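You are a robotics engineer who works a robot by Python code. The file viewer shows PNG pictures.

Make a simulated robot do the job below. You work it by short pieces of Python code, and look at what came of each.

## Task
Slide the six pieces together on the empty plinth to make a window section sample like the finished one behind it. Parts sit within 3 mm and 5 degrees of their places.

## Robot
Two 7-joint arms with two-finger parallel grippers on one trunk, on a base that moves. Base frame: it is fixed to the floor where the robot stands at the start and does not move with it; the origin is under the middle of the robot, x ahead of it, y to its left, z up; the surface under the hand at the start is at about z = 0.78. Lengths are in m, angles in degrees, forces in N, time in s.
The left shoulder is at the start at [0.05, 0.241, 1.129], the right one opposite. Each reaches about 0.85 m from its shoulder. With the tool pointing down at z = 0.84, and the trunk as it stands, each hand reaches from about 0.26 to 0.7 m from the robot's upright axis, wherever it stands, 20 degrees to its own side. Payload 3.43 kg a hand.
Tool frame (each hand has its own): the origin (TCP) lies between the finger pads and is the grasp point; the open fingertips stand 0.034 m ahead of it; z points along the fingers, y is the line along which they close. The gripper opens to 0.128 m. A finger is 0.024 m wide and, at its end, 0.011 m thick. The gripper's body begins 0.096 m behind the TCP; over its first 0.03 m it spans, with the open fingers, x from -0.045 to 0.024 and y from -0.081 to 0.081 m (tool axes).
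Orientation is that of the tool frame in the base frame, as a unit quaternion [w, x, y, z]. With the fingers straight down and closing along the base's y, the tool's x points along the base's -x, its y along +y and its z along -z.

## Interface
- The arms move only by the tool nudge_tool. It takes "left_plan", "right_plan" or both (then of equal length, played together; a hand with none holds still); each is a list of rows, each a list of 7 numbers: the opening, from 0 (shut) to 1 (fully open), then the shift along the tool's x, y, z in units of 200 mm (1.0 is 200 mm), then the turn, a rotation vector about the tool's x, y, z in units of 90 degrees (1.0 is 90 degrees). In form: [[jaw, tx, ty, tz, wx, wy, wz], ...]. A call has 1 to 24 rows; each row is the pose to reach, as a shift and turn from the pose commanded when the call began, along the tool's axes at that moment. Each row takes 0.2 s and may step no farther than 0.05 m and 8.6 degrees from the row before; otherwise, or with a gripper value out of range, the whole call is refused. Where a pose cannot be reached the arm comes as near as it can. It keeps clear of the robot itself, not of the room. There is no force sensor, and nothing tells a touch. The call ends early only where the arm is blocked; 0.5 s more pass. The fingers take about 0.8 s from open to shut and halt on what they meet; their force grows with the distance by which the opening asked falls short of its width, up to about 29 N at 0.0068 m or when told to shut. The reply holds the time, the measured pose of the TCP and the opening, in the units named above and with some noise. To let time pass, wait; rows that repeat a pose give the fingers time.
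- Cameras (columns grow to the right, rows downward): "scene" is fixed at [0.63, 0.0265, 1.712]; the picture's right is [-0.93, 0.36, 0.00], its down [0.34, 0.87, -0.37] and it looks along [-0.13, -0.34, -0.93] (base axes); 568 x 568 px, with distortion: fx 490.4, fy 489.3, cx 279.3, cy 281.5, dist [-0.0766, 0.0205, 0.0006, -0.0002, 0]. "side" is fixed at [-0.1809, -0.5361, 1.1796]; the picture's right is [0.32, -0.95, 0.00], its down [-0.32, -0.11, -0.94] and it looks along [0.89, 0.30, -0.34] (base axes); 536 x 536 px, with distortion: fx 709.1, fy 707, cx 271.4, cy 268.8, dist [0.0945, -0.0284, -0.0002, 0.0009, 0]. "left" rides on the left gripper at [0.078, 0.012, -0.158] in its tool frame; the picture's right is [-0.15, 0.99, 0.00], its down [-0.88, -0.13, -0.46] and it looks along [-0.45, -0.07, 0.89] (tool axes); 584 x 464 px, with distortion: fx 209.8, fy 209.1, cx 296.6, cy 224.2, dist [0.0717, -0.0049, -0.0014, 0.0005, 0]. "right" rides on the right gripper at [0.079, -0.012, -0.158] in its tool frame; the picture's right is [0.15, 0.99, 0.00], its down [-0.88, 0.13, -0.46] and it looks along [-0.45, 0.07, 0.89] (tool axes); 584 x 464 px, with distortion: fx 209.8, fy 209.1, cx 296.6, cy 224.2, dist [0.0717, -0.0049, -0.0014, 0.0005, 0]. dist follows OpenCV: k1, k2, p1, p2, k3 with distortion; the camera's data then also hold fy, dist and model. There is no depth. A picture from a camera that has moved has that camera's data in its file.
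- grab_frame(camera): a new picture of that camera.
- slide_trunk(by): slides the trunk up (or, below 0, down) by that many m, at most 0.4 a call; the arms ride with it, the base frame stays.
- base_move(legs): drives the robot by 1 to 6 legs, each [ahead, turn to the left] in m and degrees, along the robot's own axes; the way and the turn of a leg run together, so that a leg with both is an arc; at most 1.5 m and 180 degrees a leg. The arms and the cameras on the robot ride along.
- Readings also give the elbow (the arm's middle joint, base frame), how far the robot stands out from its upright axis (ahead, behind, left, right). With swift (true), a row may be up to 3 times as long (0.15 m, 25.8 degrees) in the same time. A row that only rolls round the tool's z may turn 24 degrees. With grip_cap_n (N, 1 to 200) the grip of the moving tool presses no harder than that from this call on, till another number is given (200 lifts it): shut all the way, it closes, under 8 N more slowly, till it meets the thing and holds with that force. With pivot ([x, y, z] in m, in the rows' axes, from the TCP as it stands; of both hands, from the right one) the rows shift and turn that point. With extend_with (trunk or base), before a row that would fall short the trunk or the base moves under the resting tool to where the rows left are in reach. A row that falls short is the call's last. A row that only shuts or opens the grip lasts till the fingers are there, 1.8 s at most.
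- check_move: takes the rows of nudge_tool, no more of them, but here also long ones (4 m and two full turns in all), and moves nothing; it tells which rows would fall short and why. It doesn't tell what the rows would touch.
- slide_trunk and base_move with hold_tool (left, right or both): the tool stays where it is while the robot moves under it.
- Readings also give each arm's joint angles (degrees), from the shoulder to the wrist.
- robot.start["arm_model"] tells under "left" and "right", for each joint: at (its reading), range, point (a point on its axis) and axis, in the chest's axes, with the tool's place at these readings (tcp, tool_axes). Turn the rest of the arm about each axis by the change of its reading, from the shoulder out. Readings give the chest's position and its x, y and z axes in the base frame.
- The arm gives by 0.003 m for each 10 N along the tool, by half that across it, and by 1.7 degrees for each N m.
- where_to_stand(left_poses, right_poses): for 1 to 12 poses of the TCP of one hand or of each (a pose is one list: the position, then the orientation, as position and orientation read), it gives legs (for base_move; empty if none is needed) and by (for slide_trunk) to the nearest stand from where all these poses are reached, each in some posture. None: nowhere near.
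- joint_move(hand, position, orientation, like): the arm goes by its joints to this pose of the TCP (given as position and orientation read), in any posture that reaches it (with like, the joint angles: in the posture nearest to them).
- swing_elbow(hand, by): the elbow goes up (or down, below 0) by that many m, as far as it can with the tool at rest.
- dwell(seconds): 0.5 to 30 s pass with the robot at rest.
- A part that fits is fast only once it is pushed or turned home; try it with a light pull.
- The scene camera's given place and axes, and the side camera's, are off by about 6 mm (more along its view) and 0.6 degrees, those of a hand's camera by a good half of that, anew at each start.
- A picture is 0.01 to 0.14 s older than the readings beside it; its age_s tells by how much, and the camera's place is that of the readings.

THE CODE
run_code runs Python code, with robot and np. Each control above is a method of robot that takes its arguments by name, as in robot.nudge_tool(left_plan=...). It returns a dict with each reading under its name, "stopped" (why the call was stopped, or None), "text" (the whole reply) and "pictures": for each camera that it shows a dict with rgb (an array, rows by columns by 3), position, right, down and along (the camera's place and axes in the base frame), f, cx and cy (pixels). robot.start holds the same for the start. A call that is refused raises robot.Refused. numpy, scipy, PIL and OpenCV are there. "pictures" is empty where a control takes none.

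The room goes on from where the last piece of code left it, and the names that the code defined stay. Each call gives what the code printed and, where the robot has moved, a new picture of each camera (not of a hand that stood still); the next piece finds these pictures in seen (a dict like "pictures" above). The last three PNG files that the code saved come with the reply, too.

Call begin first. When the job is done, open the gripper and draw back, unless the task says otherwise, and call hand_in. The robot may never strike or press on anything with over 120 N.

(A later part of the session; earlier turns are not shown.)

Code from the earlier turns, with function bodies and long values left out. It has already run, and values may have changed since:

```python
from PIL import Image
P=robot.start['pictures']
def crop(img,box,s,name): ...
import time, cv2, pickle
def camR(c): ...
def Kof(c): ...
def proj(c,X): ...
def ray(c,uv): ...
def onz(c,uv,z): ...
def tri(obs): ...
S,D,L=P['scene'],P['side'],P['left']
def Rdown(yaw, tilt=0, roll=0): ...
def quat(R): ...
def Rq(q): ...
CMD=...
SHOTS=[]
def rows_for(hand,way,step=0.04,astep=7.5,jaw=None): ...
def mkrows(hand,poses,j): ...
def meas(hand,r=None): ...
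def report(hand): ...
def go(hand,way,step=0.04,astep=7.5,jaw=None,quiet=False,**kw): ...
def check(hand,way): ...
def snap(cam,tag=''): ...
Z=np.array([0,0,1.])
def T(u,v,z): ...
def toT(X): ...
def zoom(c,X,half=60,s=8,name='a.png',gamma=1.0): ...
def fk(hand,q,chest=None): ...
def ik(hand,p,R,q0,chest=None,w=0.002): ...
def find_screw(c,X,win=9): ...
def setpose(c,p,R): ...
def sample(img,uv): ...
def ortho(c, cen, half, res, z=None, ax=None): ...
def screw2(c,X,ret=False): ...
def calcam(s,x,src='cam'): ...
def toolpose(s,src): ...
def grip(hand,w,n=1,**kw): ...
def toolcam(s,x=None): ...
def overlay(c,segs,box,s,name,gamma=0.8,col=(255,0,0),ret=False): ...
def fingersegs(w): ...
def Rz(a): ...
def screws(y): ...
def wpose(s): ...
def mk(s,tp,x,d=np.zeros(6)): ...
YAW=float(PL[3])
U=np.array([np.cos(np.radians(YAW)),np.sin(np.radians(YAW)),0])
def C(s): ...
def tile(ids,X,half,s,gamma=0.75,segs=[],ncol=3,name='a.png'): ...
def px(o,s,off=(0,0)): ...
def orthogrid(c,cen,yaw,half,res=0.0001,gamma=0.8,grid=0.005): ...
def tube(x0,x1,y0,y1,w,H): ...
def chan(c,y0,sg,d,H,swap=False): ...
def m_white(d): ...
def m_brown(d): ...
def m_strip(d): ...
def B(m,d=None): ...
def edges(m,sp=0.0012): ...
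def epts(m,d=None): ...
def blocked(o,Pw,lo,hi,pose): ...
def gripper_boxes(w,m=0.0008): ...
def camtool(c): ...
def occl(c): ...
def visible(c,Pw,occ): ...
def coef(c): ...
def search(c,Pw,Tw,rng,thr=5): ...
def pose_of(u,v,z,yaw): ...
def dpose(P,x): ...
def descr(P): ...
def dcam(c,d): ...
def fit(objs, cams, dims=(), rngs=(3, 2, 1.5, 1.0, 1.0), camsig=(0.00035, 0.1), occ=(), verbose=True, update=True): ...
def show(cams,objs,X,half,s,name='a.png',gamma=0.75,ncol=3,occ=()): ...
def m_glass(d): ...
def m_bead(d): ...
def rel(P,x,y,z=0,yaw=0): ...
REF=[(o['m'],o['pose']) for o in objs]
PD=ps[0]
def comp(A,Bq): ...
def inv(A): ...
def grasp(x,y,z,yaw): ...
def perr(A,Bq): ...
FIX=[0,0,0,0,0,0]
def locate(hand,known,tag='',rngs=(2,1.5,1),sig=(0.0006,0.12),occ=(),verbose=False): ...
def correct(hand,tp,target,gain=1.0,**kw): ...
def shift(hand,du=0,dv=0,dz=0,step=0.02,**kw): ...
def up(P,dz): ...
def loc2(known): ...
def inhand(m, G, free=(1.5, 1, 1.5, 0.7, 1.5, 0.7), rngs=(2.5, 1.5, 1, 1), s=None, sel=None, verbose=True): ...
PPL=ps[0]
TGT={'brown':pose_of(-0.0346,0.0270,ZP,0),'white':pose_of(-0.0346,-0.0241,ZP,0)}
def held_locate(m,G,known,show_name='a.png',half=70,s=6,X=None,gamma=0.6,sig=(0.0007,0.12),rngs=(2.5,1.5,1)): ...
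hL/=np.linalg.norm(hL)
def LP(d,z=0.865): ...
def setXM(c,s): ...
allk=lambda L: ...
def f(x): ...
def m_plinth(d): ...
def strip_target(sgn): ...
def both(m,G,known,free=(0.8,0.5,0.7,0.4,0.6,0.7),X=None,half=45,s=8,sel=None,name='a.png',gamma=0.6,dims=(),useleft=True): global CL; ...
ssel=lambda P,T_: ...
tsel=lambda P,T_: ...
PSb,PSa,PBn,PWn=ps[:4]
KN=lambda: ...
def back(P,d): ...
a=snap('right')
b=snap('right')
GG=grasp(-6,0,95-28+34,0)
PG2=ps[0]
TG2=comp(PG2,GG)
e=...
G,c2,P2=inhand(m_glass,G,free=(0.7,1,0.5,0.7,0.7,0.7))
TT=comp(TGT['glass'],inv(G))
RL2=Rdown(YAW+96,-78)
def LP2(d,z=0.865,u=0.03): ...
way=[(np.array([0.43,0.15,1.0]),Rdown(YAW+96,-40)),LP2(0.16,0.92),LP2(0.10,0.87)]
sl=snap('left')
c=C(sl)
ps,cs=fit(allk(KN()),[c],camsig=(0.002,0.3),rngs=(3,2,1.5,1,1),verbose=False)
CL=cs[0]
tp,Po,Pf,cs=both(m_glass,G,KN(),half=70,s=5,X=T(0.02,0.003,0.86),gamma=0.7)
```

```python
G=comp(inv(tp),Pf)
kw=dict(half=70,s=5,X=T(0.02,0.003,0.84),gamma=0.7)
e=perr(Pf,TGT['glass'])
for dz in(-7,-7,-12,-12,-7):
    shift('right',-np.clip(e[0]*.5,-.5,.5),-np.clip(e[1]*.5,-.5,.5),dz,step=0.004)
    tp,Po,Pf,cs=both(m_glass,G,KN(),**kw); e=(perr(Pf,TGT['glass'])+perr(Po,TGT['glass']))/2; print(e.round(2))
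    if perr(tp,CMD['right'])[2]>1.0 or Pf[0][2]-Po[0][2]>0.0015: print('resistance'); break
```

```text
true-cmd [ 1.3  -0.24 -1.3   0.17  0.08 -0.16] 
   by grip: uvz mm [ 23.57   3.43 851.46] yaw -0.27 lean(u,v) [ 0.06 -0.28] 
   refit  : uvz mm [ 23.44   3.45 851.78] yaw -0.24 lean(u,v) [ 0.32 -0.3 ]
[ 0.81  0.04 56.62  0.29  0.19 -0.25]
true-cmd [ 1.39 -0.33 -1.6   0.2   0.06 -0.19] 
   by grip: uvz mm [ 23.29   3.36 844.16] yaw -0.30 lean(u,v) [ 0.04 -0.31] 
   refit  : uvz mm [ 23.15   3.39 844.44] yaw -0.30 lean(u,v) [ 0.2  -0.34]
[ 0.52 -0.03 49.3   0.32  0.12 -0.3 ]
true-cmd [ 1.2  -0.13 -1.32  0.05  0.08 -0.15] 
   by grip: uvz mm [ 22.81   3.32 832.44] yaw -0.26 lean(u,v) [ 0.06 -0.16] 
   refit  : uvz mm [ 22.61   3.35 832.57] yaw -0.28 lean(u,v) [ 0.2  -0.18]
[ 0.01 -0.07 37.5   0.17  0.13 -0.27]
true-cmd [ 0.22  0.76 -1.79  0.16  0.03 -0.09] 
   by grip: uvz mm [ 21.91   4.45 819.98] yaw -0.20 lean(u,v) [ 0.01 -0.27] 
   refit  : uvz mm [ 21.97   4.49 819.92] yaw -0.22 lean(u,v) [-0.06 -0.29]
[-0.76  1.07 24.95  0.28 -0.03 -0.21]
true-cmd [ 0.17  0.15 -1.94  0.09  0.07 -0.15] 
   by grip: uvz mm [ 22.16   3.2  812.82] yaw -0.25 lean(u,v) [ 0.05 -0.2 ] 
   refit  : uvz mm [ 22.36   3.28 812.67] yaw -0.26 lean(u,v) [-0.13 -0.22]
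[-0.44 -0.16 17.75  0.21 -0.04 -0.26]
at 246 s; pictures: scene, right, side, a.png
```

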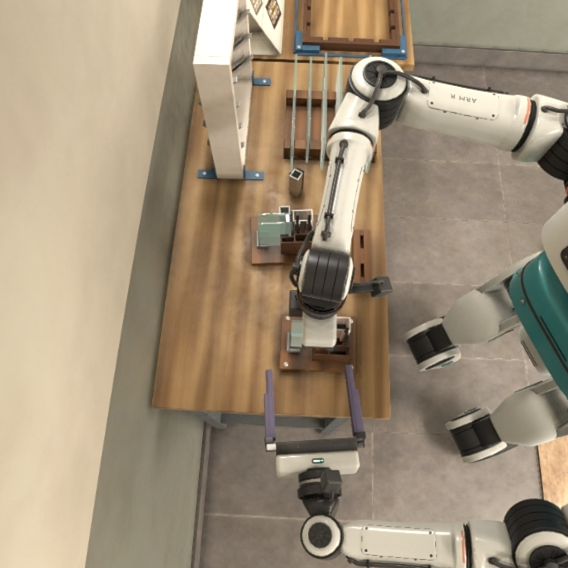

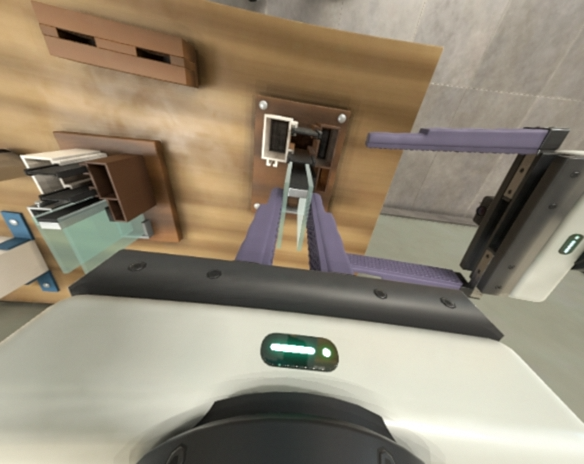

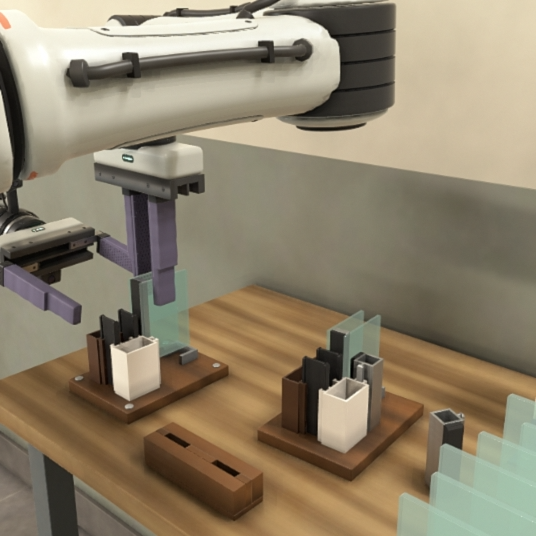

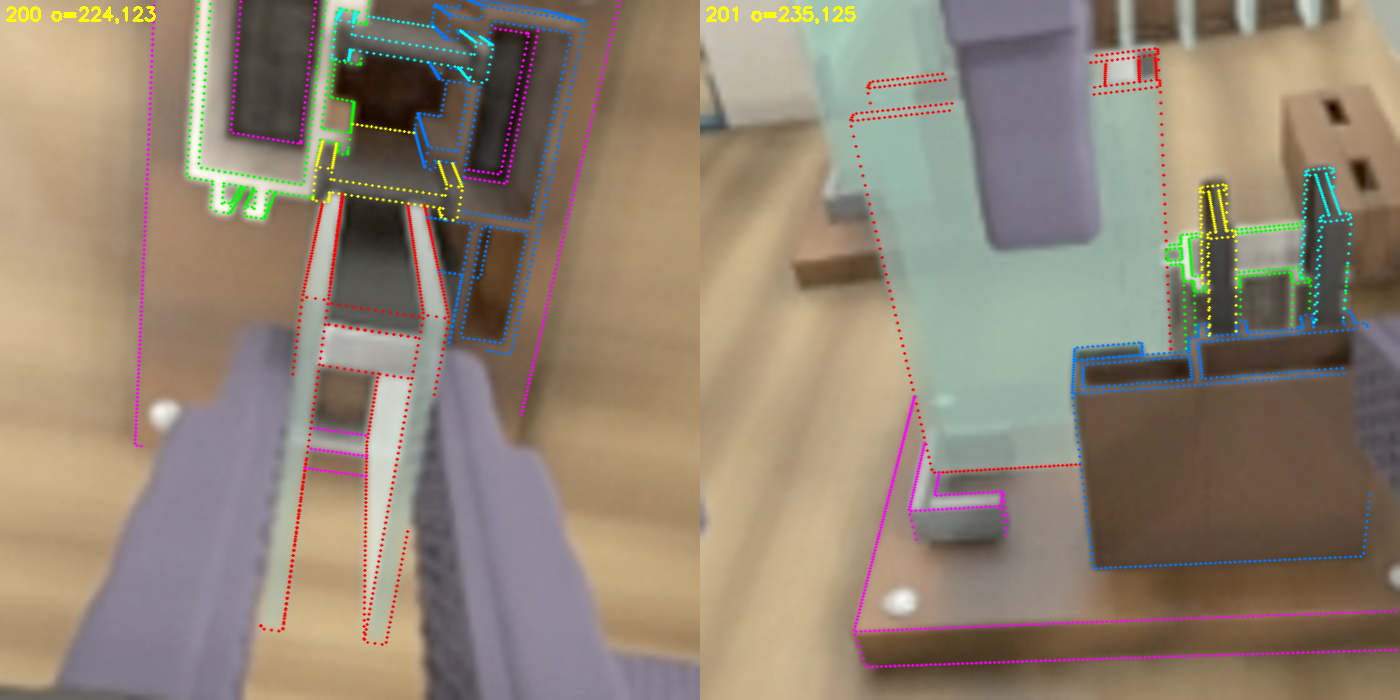

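```python
for du,dv,dz in((0.3,0.15,-3),(0,0,-3),(0,0,-3),(0,0,-3),(0,0,-3)):
    shift('right',du,dv,dz,step=0.002)
    tp,Po,Pf,cs=both(m_glass,G,KN(),**kw); e=(perr(Pf,TGT['glass'])+perr(Po,TGT['glass']))/2; print(e.round(2))
    if perr(tp,CMD['right'])[2]>0.7 or Pf[0][2]-Po[0][2]>0.0015: print('resistance'); break
```

```text
true-cmd [ 1.01 -0.06 -1.4   0.11  0.05 -0.17] 
   by grip: uvz mm [ 23.35   3.19 810.37] yaw -0.28 lean(u,v) [ 0.02 -0.23] 
   refit  : uvz mm [ 23.3    3.25 810.37] yaw -0.32 lean(u,v) [-0.04 -0.25]
[ 0.63 -0.18 15.37  0.24 -0.01 -0.3 ]
true-cmd [-0.05 -0.02 -1.38  0.12  0.09 -0.16] 
   by grip: uvz mm [ 22.22   3.24 807.38] yaw -0.27 lean(u,v) [ 0.07 -0.23] 
   refit  : uvz mm [ 22.48   3.32 807.24] yaw -0.29 lean(u,v) [-0.15 -0.26]
[-0.35 -0.12 12.31  0.24 -0.04 -0.28]
true-cmd [ 0.17 -0.05 -1.46  0.14  0.05 -0.18] 
   by grip: uvz mm [ 22.51   3.23 804.3 ] yaw -0.29 lean(u,v) [ 0.03 -0.25] 
   refit  : uvz mm [ 22.74   3.28 804.19] yaw -0.32 lean(u,v) [-0.18 -0.26]
[-0.08 -0.14  9.25  0.26 -0.08 -0.3 ]
true-cmd [ 0.4  -0.02 -1.33  0.12  0.07 -0.16] 
   by grip: uvz mm [ 22.71   3.24 801.43] yaw -0.27 lean(u,v) [ 0.04 -0.23] 
   refit  : uvz mm [ 22.74   3.3  801.49] yaw -0.31 lean(u,v) [-0.05 -0.26]
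[ 0.02 -0.13  6.46  0.24 -0.   -0.29]
true-cmd [ 0.65 -0.04 -1.44  0.11  0.03 -0.16] 
   by grip: uvz mm [ 23.03   3.2  798.32] yaw -0.27 lean(u,v) [ 0.01 -0.22] 
   refit  : uvz mm [ 23.04   3.25 798.22] yaw -0.30 lean(u,v) [-0.06 -0.23]
[ 0.33 -0.17  3.27  0.23 -0.03 -0.29]
at 250 s; pictures: scene, right, side, a.png
```

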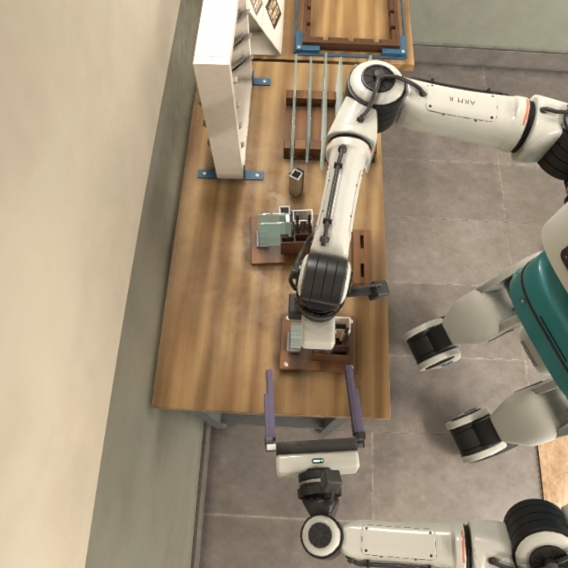

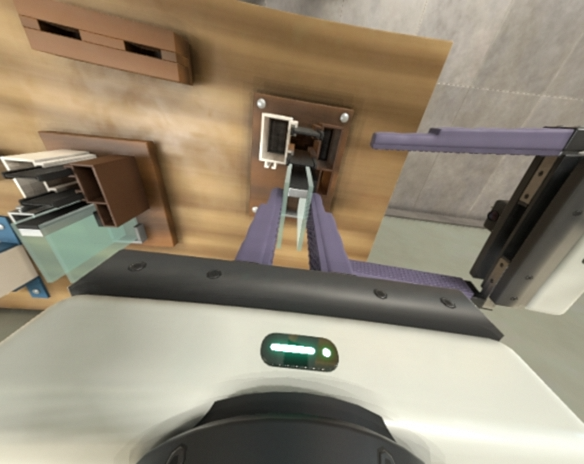

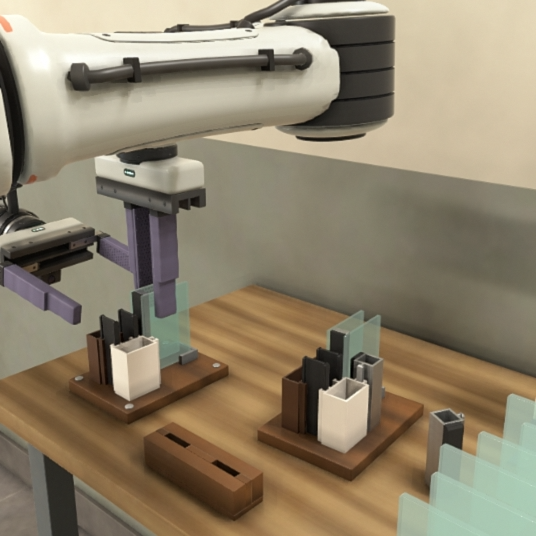

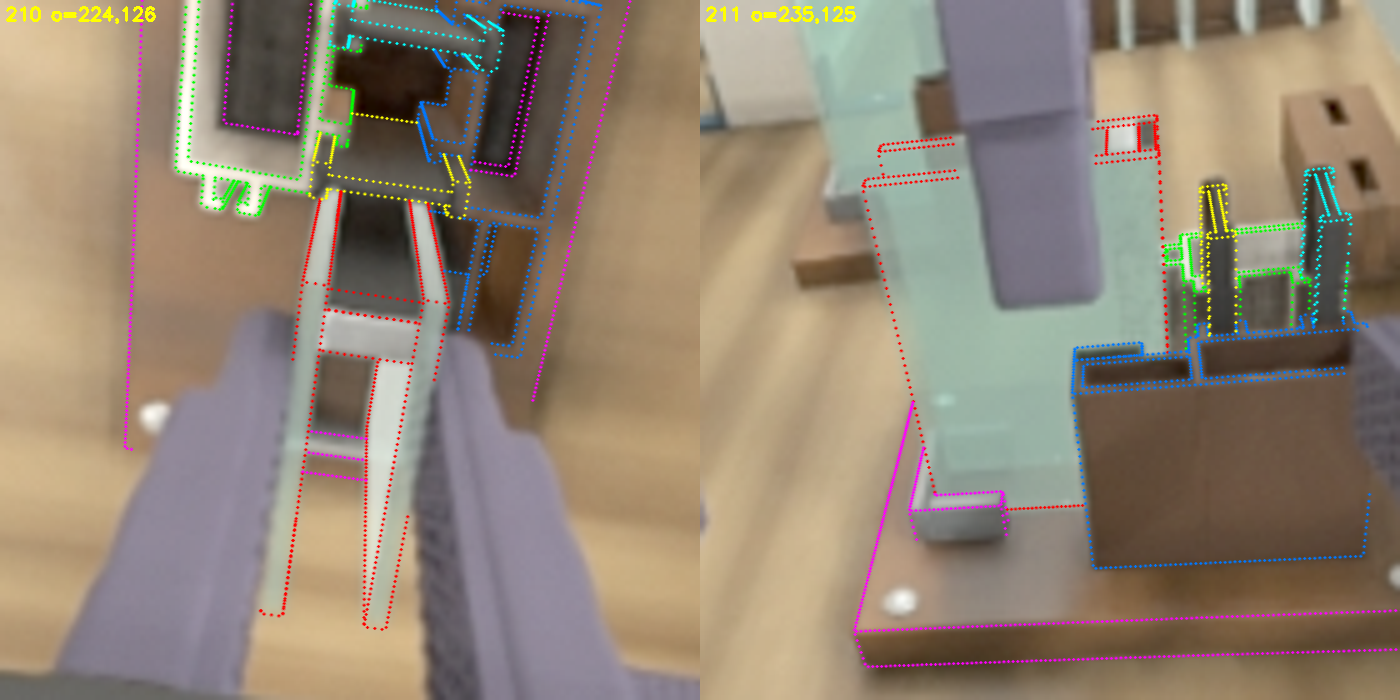

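```python
for dz in(-2,-1.5,-1):
    shift('right',0,0,dz,step=0.001)
    tp,Po,Pf,cs=both(m_glass,G,KN(),name=None)
    if perr(tp,CMD['right'])[2]>-0.3: print('contact'); break
grip('right',0.030); grip('right',0.046)
shift('right',dz=20,step=0.008); shift('right',dz=30,step=0.015)
sh=[snap('right')]
for p,R in[(T(0.06,-0.035,0.945),Rdown(YAW)),(T(0.0,-0.03,0.945),Rdown(YAW+60)),(T(0.0,0.0,0.945),Rdown(YAW+90))]:
    go('right',[(p,R)],quiet=True,jaw=0.08/0.128); sh.append(snap('right'))
sl=snap('left'); cl=dict(CL); cl['rgb']=sl['rgb']; cl['id']=sl['id']; cl['occ']=[]
ps,cs=fit([dict(m=m_glass,pose=TGT['glass'],free=[1,1,2,0.4,0.4,1]),dict(m=m_strip,pose=PSb,free=[1,1,3,0.4,0.4,1]),dict(m=m_strip,pose=PSa,free=[1,1,3,0.4,0.4,1]),dict(m=m_brown,pose=PBn,free=[.5,.5,.3,0,0,1]),dict(m=m_white,pose=PWn,free=[.5,.5,.3,0,0,1]),dict(m=m_plinth,pose=PPL,free=FIX)],[C(s) for s in sh]+[cl],rngs=(2.5,1.5,1))
PGn,PSb,PSa,PBn,PWn=ps[:5]
KN=lambda:[(m_brown,PBn),(m_white,PWn),(m_plinth,PPL),(m_strip,PSa),(m_strip,PSb),(m_glass,PGn)]
show(cs,KN(),T(-0.0,0,0.85),65,4,'a.png',0.65)
```

```text
true-cmd [ 0.03  0.08 -1.81  0.16 -0.03 -0.18] 
   by grip: uvz mm [ 22.51   3.41 795.96] yaw -0.29 lean(u,v) [-0.05 -0.27] 
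   refit  : uvz mm [ 22.66   3.46 795.96] yaw -0.34 lean(u,v) [-0.24 -0.29]
true-cmd [ 0.14 -0.09 -0.86  0.14  0.05 -0.17] 
   by grip: uvz mm [ 22.49   3.21 795.4 ] yaw -0.28 lean(u,v) [ 0.02 -0.25] 
   refit  : uvz mm [ 22.58   3.26 795.38] yaw -0.34 lean(u,v) [-0.12 -0.27]
true-cmd [ 0.12 -0.09  0.1   0.14  0.03 -0.17] 
   by grip: uvz mm [ 22.49   3.21 795.37] yaw -0.28 lean(u,v) [ 0.01 -0.26] 
   refit  : uvz mm [ 22.63   3.24 795.33] yaw -0.32 lean(u,v) [-0.18 -0.25]
contact
grip right asked 0.03 width 0.0296 None
grip right asked 0.046 width 0.0458 None
n 8976 median |r| px 0.22
  m_glass uvz mm [ 22.07   2.81 795.39] yaw -0.28 lean(u,v) [ 0.01 -0.08] sd [0.12 0.09 0.13] [0.06 0.09 0.09]
  m_strip uvz mm [-46.04   3.6  796.74] yaw -0.81 lean(u,v) [ 0.19 -0.03] sd [0.2  0.39 0.32] [0.3  0.16 0.39]
  m_strip uvz mm [-22.12   3.2  796.2 ] yaw -0.03 lean(u,v) [-0.27 -0.13] sd [0.22 0.46 0.33] [0.34 0.18 0.32]
  m_brown uvz mm [-34.43  27.26 795.01] yaw 0.06 lean(u,v) [0. 0.] sd [0.07 0.09 0.12] [0.   0.   0.16]
  m_white uvz mm [-34.73 -23.92 795.08] yaw -0.56 lean(u,v) [0. 0.] sd [0.06 0.07 0.15] [0.   0.   0.12]
  m_plinth uvz mm [  0.     0.   793.87] yaw 0.01 lean(u,v) [0. 0.] sd [0. 0. 0.] [0. 0. 0.]
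  cam shifts mm [0.7, 0.8, 0.4, 0.6, 0.2]
at 259 s; pictures: scene, right, side, a.png
```

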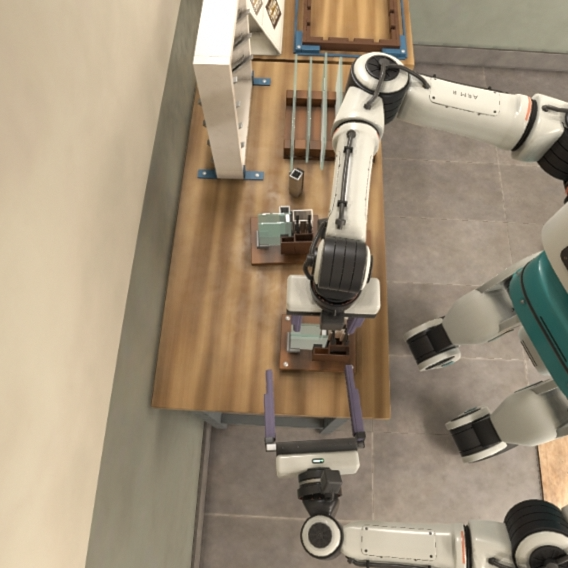

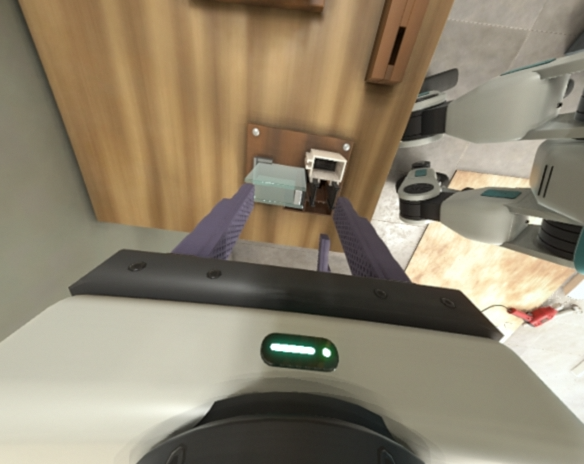

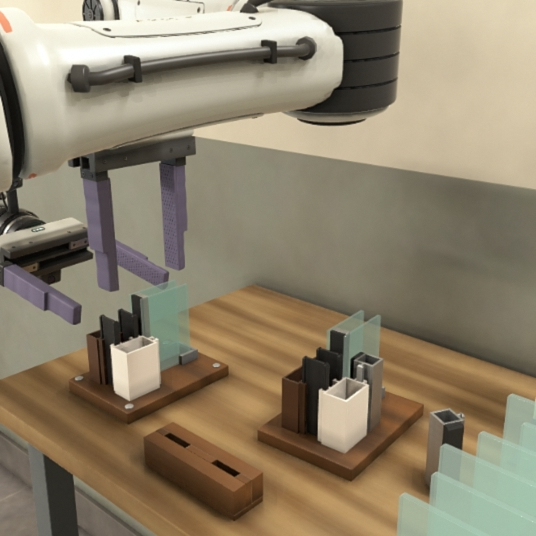

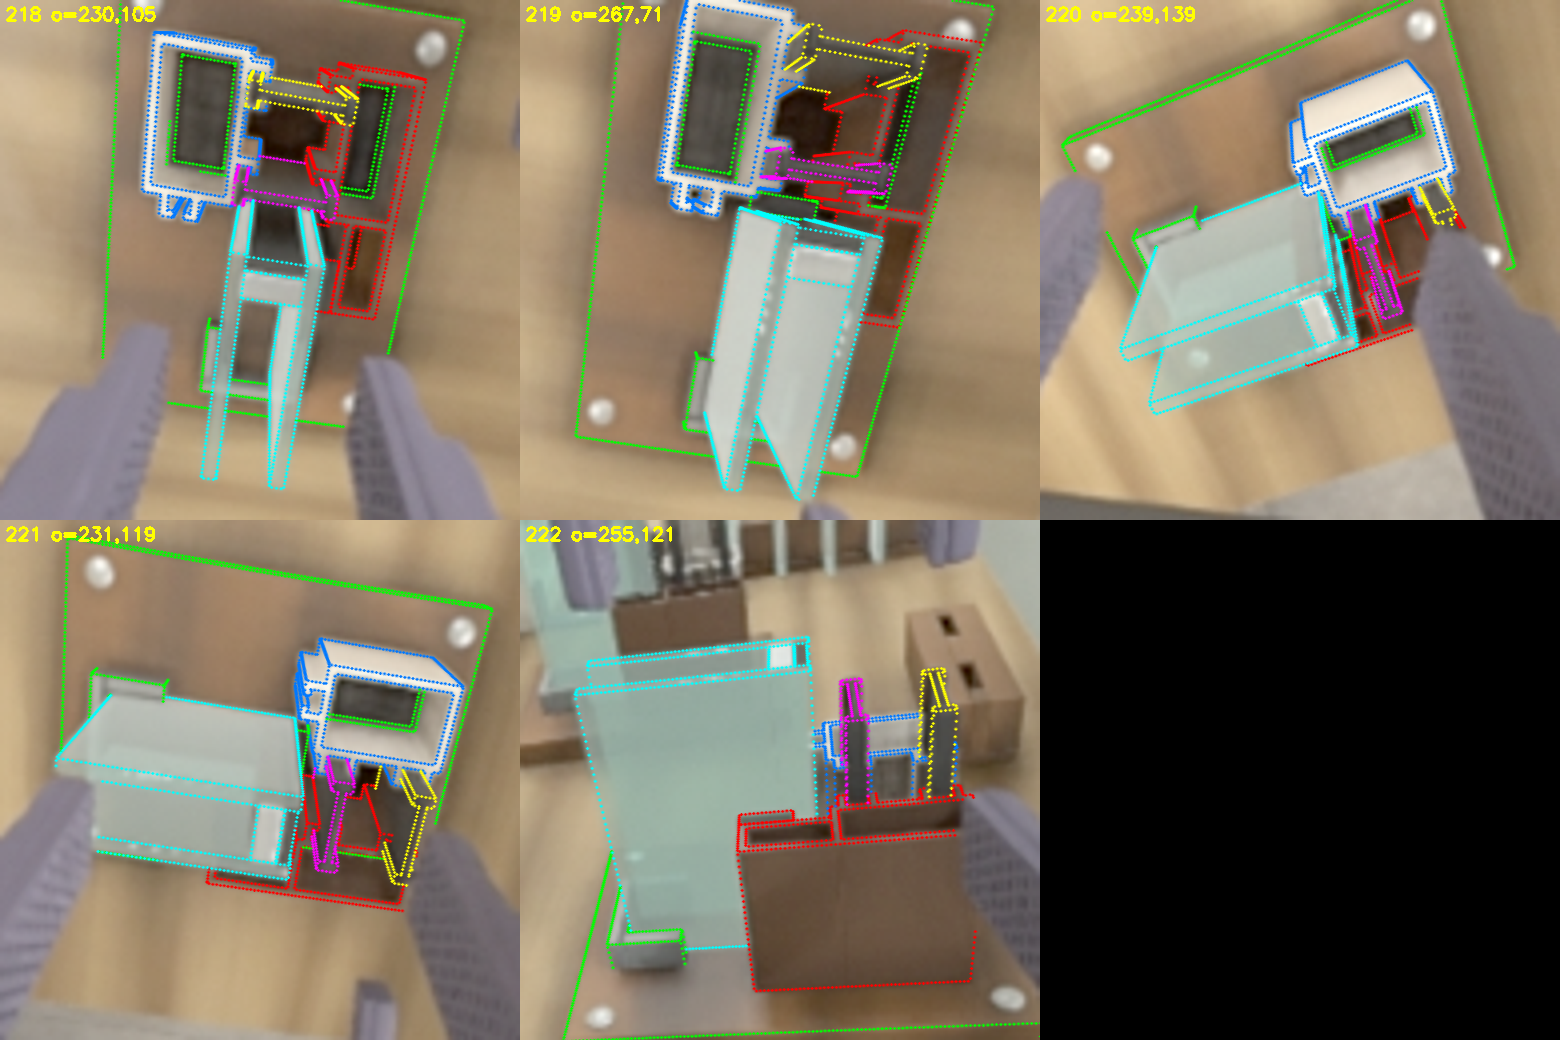

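```python
GD=grasp(-2.95,-2,71.6-13.5+34,90); TD=comp(PD,GD)
print(descr(TD),ik('right',*TD,[90,80,-88,98,90,-88,150]))
def boxsegs(lo,hi,P):
    import itertools
    cs_=[np.array(c) for c in itertools.product(*zip(lo,hi))]; out=[]
    for a,b in itertools.combinations(cs_,2):
        if (a!=b).sum()==1: out.append((P[0]+P[1]@a,P[0]+P[1]@b))
    return out
sg=boxsegs((-.045,-.085,-.16),(.024,.085,-.096),TD)
i1=overlay(S,sg,(180,0,400,240),4,'',0.9,ret=True)
Image.fromarray(i1).save('a.png')
Image.fromarray(np.hstack([cv2.resize(P['right']['rgb'][:330,:300],None,fx=2.5,fy=2.5,interpolation=cv2.INTER_CUBIC),cv2.resize(SHOTS[90]['rgb'][:330,100:400],None,fx=2.5,fy=2.5,interpolation=cv2.INTER_CUBIC)])).save('b.png')
Image.fromarray(np.hstack([cv2.resize(SHOTS[42]['rgb'][:300,:300],None,fx=2.5,fy=2.5,interpolation=cv2.INTER_CUBIC),cv2.resize(SHOTS[43]['rgb'][:300,:300],None,fx=2.5,fy=2.5,interpolation=cv2.INTER_CUBIC)])).save('c.png')
```

```text
uvz mm [  60.49 -344.47  872.81] yaw 62.96 lean(u,v) [0. 0.] (array([ 86.5,  85.7, -91.1,  97.5,  89.1, -85.5, 152.5]), np.float64(0.0), np.float64(0.0))
at 259 s; pictures: a.png, b.png, c.png
```

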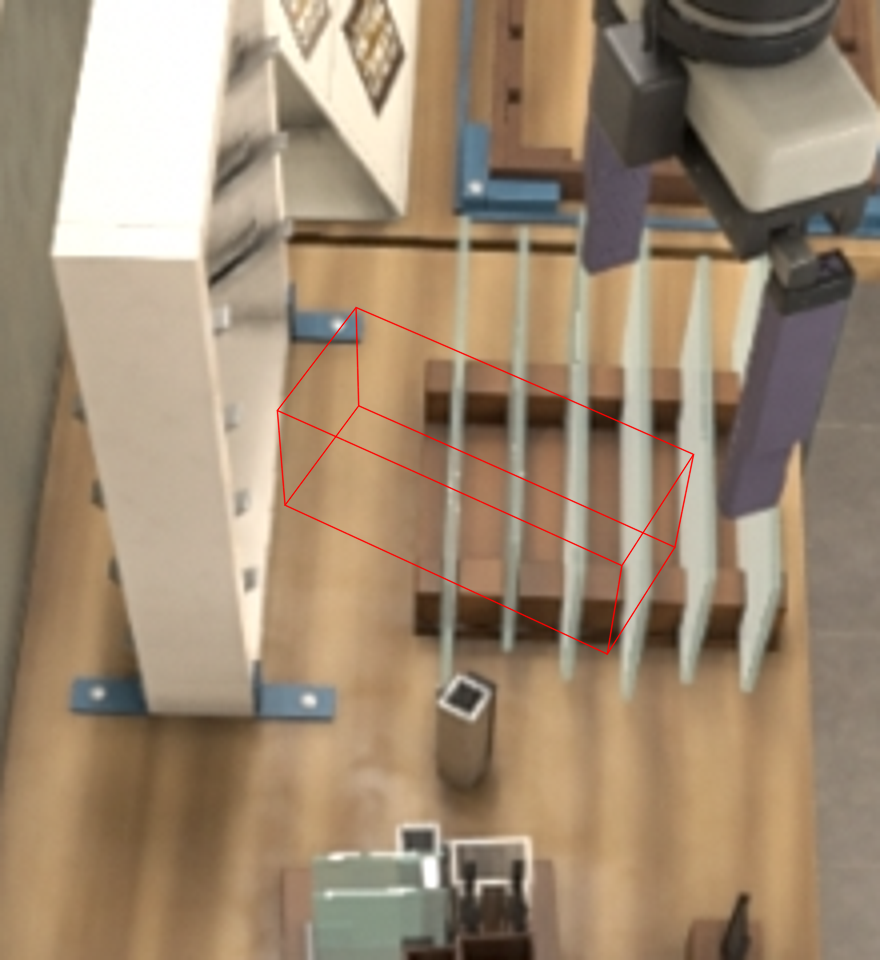

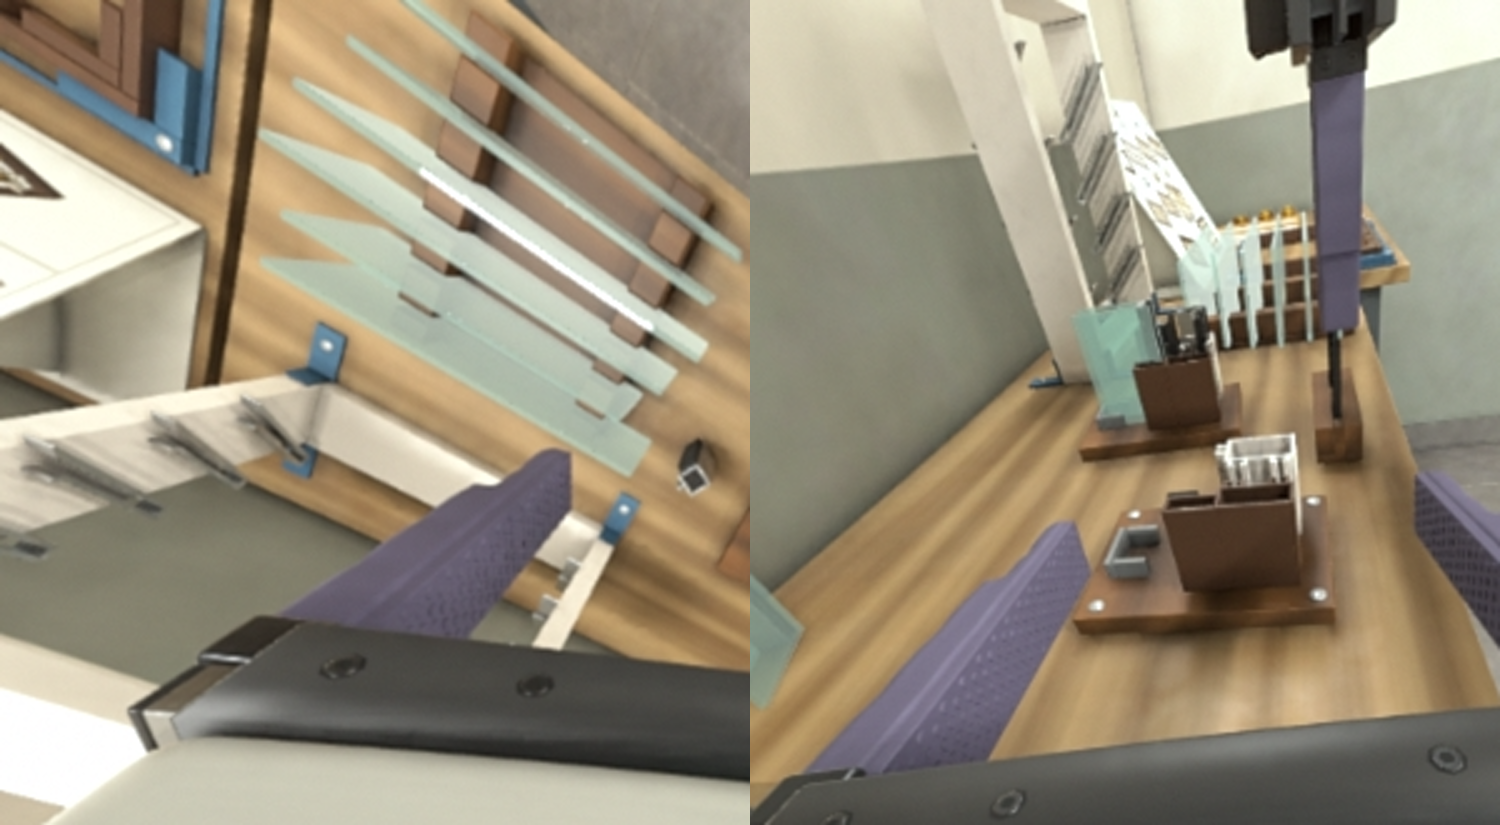

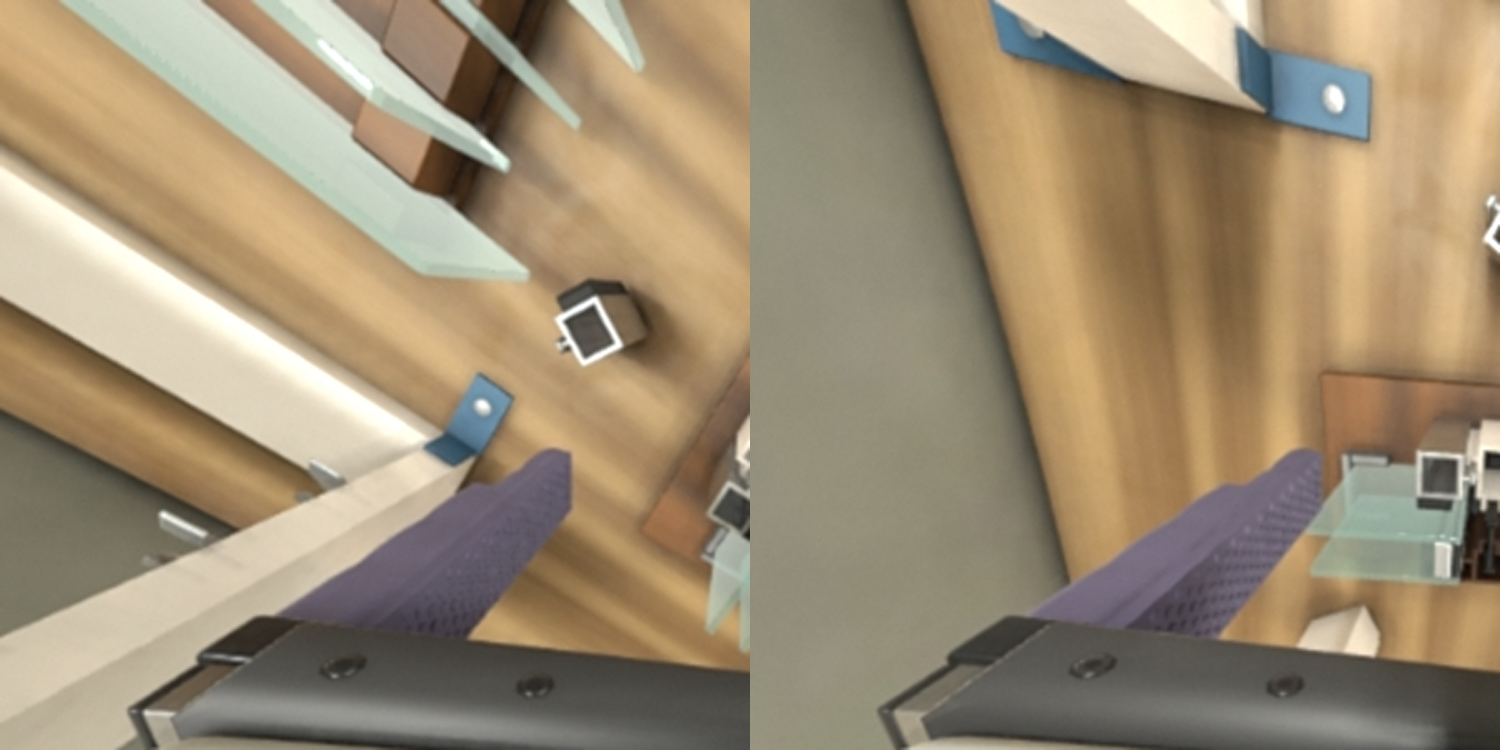

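```python
way=[(T(0.0,-0.08,0.965),Rdown(YAW+20)),(T(0.0,-0.16,0.965),Rdown(YAW-50)),(T(0.02,-0.24,0.965),TD[1]),up(TD,70),up(TD,32)]
print(check('right',way+[TD]))
go('right',way,jaw=0.044/0.128,step=0.03)
tp,c=locate('right',[(m_bead,PD)]+REF,sig=(0.001,0.12)); e=perr(tp,up(TD,32)); print(e.round(2))
show([c],[(m_bead,PD)]+REF,PD[0]+Z*.05,110,4,'a.png',0.75)
```

```text
right hand would fall short: row 8, 9, 10, 11, 12, 13 (row 8: joint 7 at its end (1 is at the shoulder); short by 0.003 m and 30.0 degrees; another posture of the arm reaches the last pose; with extend_with the robot looks for a place from which the rows are in reach)
right t 268.0 pos [ 0.3888 -0.5096  0.9036] err mm [-0.3 -1.1 -1.2] rot err [-0.25  0.03 -0.04] w 0.0437 q [118.2, 85.7, -119.4, 97.7, 91.7, -88.5, 152.1]
true-cmd [ 0.67 -1.75 -0.42 -0.1   0.01  0.06]  reading-cmd [ 0.35 -0.89 -0.64 -0.14 -0.05 -0.01]
[ 0.67 -1.75 -0.42 -0.1   0.01  0.06]
at 268 s; pictures: scene, right, side, a.png
```

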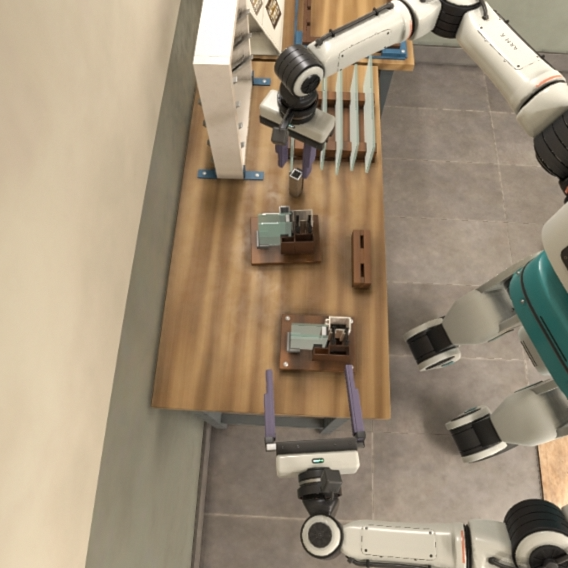

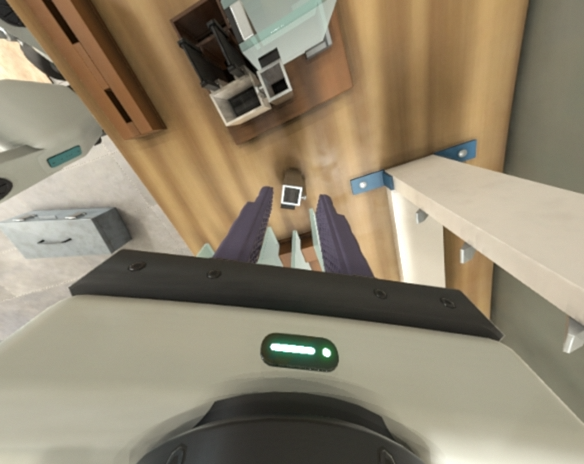

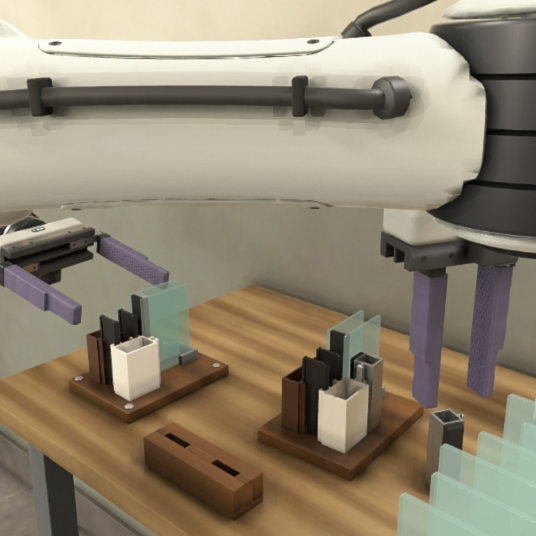

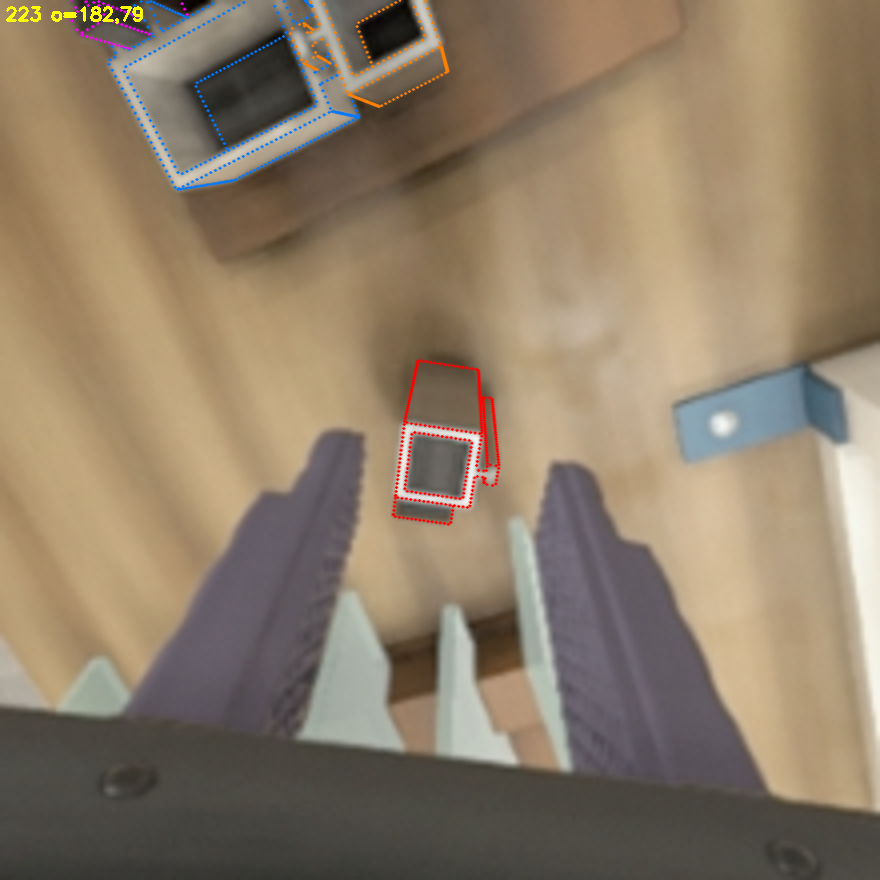

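```python
shift('right',-e[0]*.5,-e[1]*.5,-16,step=0.008)
tp,c=locate('right',[(m_bead,PD)]+REF,sig=(0.001,0.12)); e=perr(tp,TD); print(e.round(2))
shift('right',-e[0]*.5,-e[1]*.5,-e[2],step=0.006)
for i in range(4):
    tp,c=locate('right',[(m_bead,PD)]+REF,sig=(0.001,0.12)); e=perr(tp,TD); ey=(tp[0]-TD[0])@TD[1][:,1]*1e3; print(e.round(2),ey)
    if abs(ey)<0.5 and abs(e[2])<0.9 and np.hypot(e[0],e[1])<1.2: break
    if i<3: shift('right',-e[0]*.55,-e[1]*.55,-e[2]*.5)
show([c],[(m_bead,PD)],PD[0]+Z*.05,45,9,'a.png',0.75)
```

```text
true-cmd [ 1.19 -0.69 -0.61 -0.07 -0.03  0.03]  reading-cmd [ 1.34 -0.71 -0.89 -0.18 -0.07 -0.01]
[ 0.86  0.18 15.39 -0.07 -0.03  0.03]
true-cmd [ 0.81 -1.31 -0.41 -0.04 -0.06  0.  ]  reading-cmd [ 0.25 -0.67 -0.98 -0.12 -0.11  0.01]
[ 0.05 -0.53  0.2  -0.04 -0.06  0.  ] 0.28441742125634645
at 270 s; pictures: scene, right, side, a.png
```

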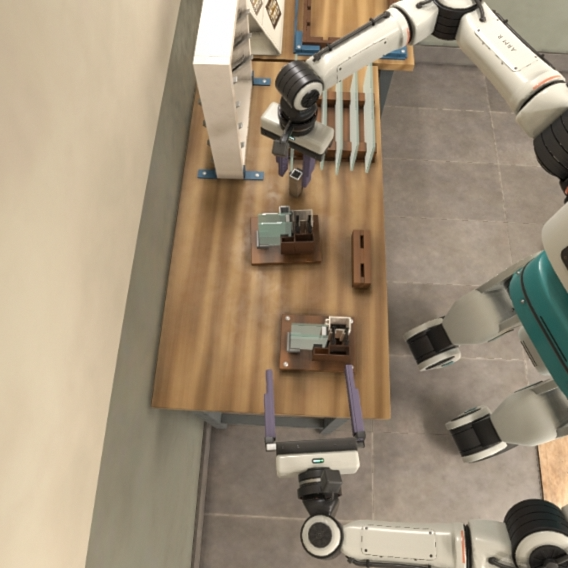

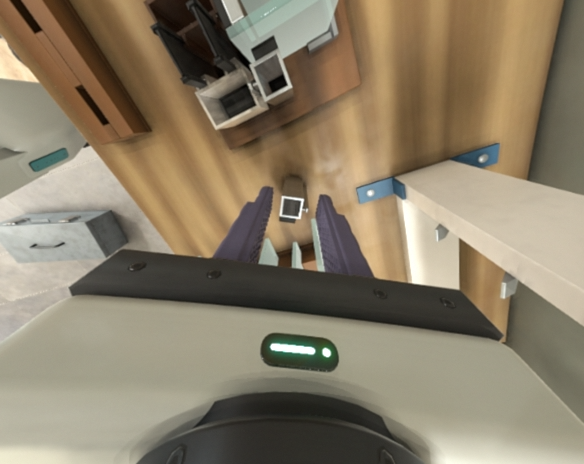

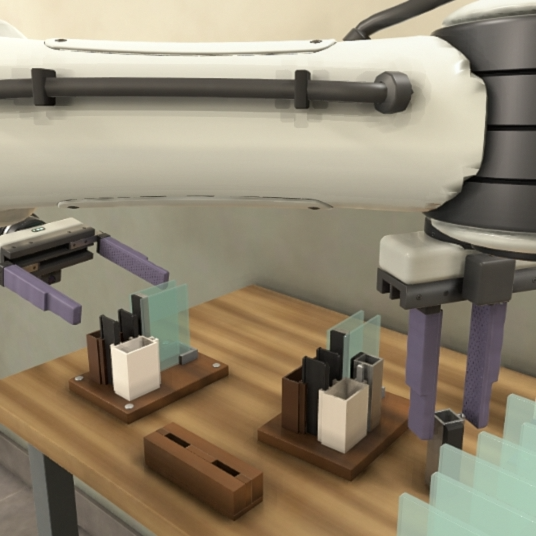

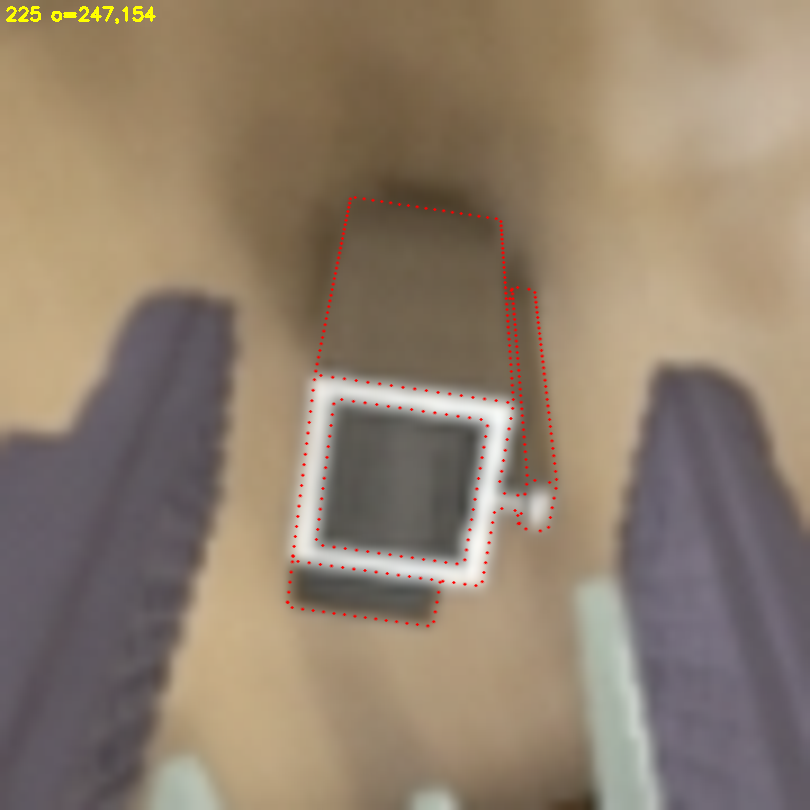

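```python
grip('right',0.033); grip('right',0.0,grip_cap_n=20)
G=comp(inv(tp),PD); G0=G
shift('right',dz=6,step=0.003); shift('right',dz=14,step=0.007)
G,c2,P2=inhand(m_bead,G,free=(0.7,1,0.5,1,1,1.5))
show([c2],[(m_bead,P2)],P2[0]+Z*.05,45,9,'a.png',0.75)
```

```text
grip right asked 0.033 width 0.0322 None
grip right asked 0.0 width 0.0259 None
n 232 median |r| px 0.1
  m_bead uvz mm [  1.38  -3.31 807.68] yaw -89.93 lean(u,v) [-0.02  0.05] sd [0.38 0.22 0.45] [0.21 0.31 0.55]
  cam shifts mm [0.0]
change in hand [-0.17  0.05 -0.03  0.02 -0.03  0.07]
at 274 s; pictures: scene, right, side, a.png
```

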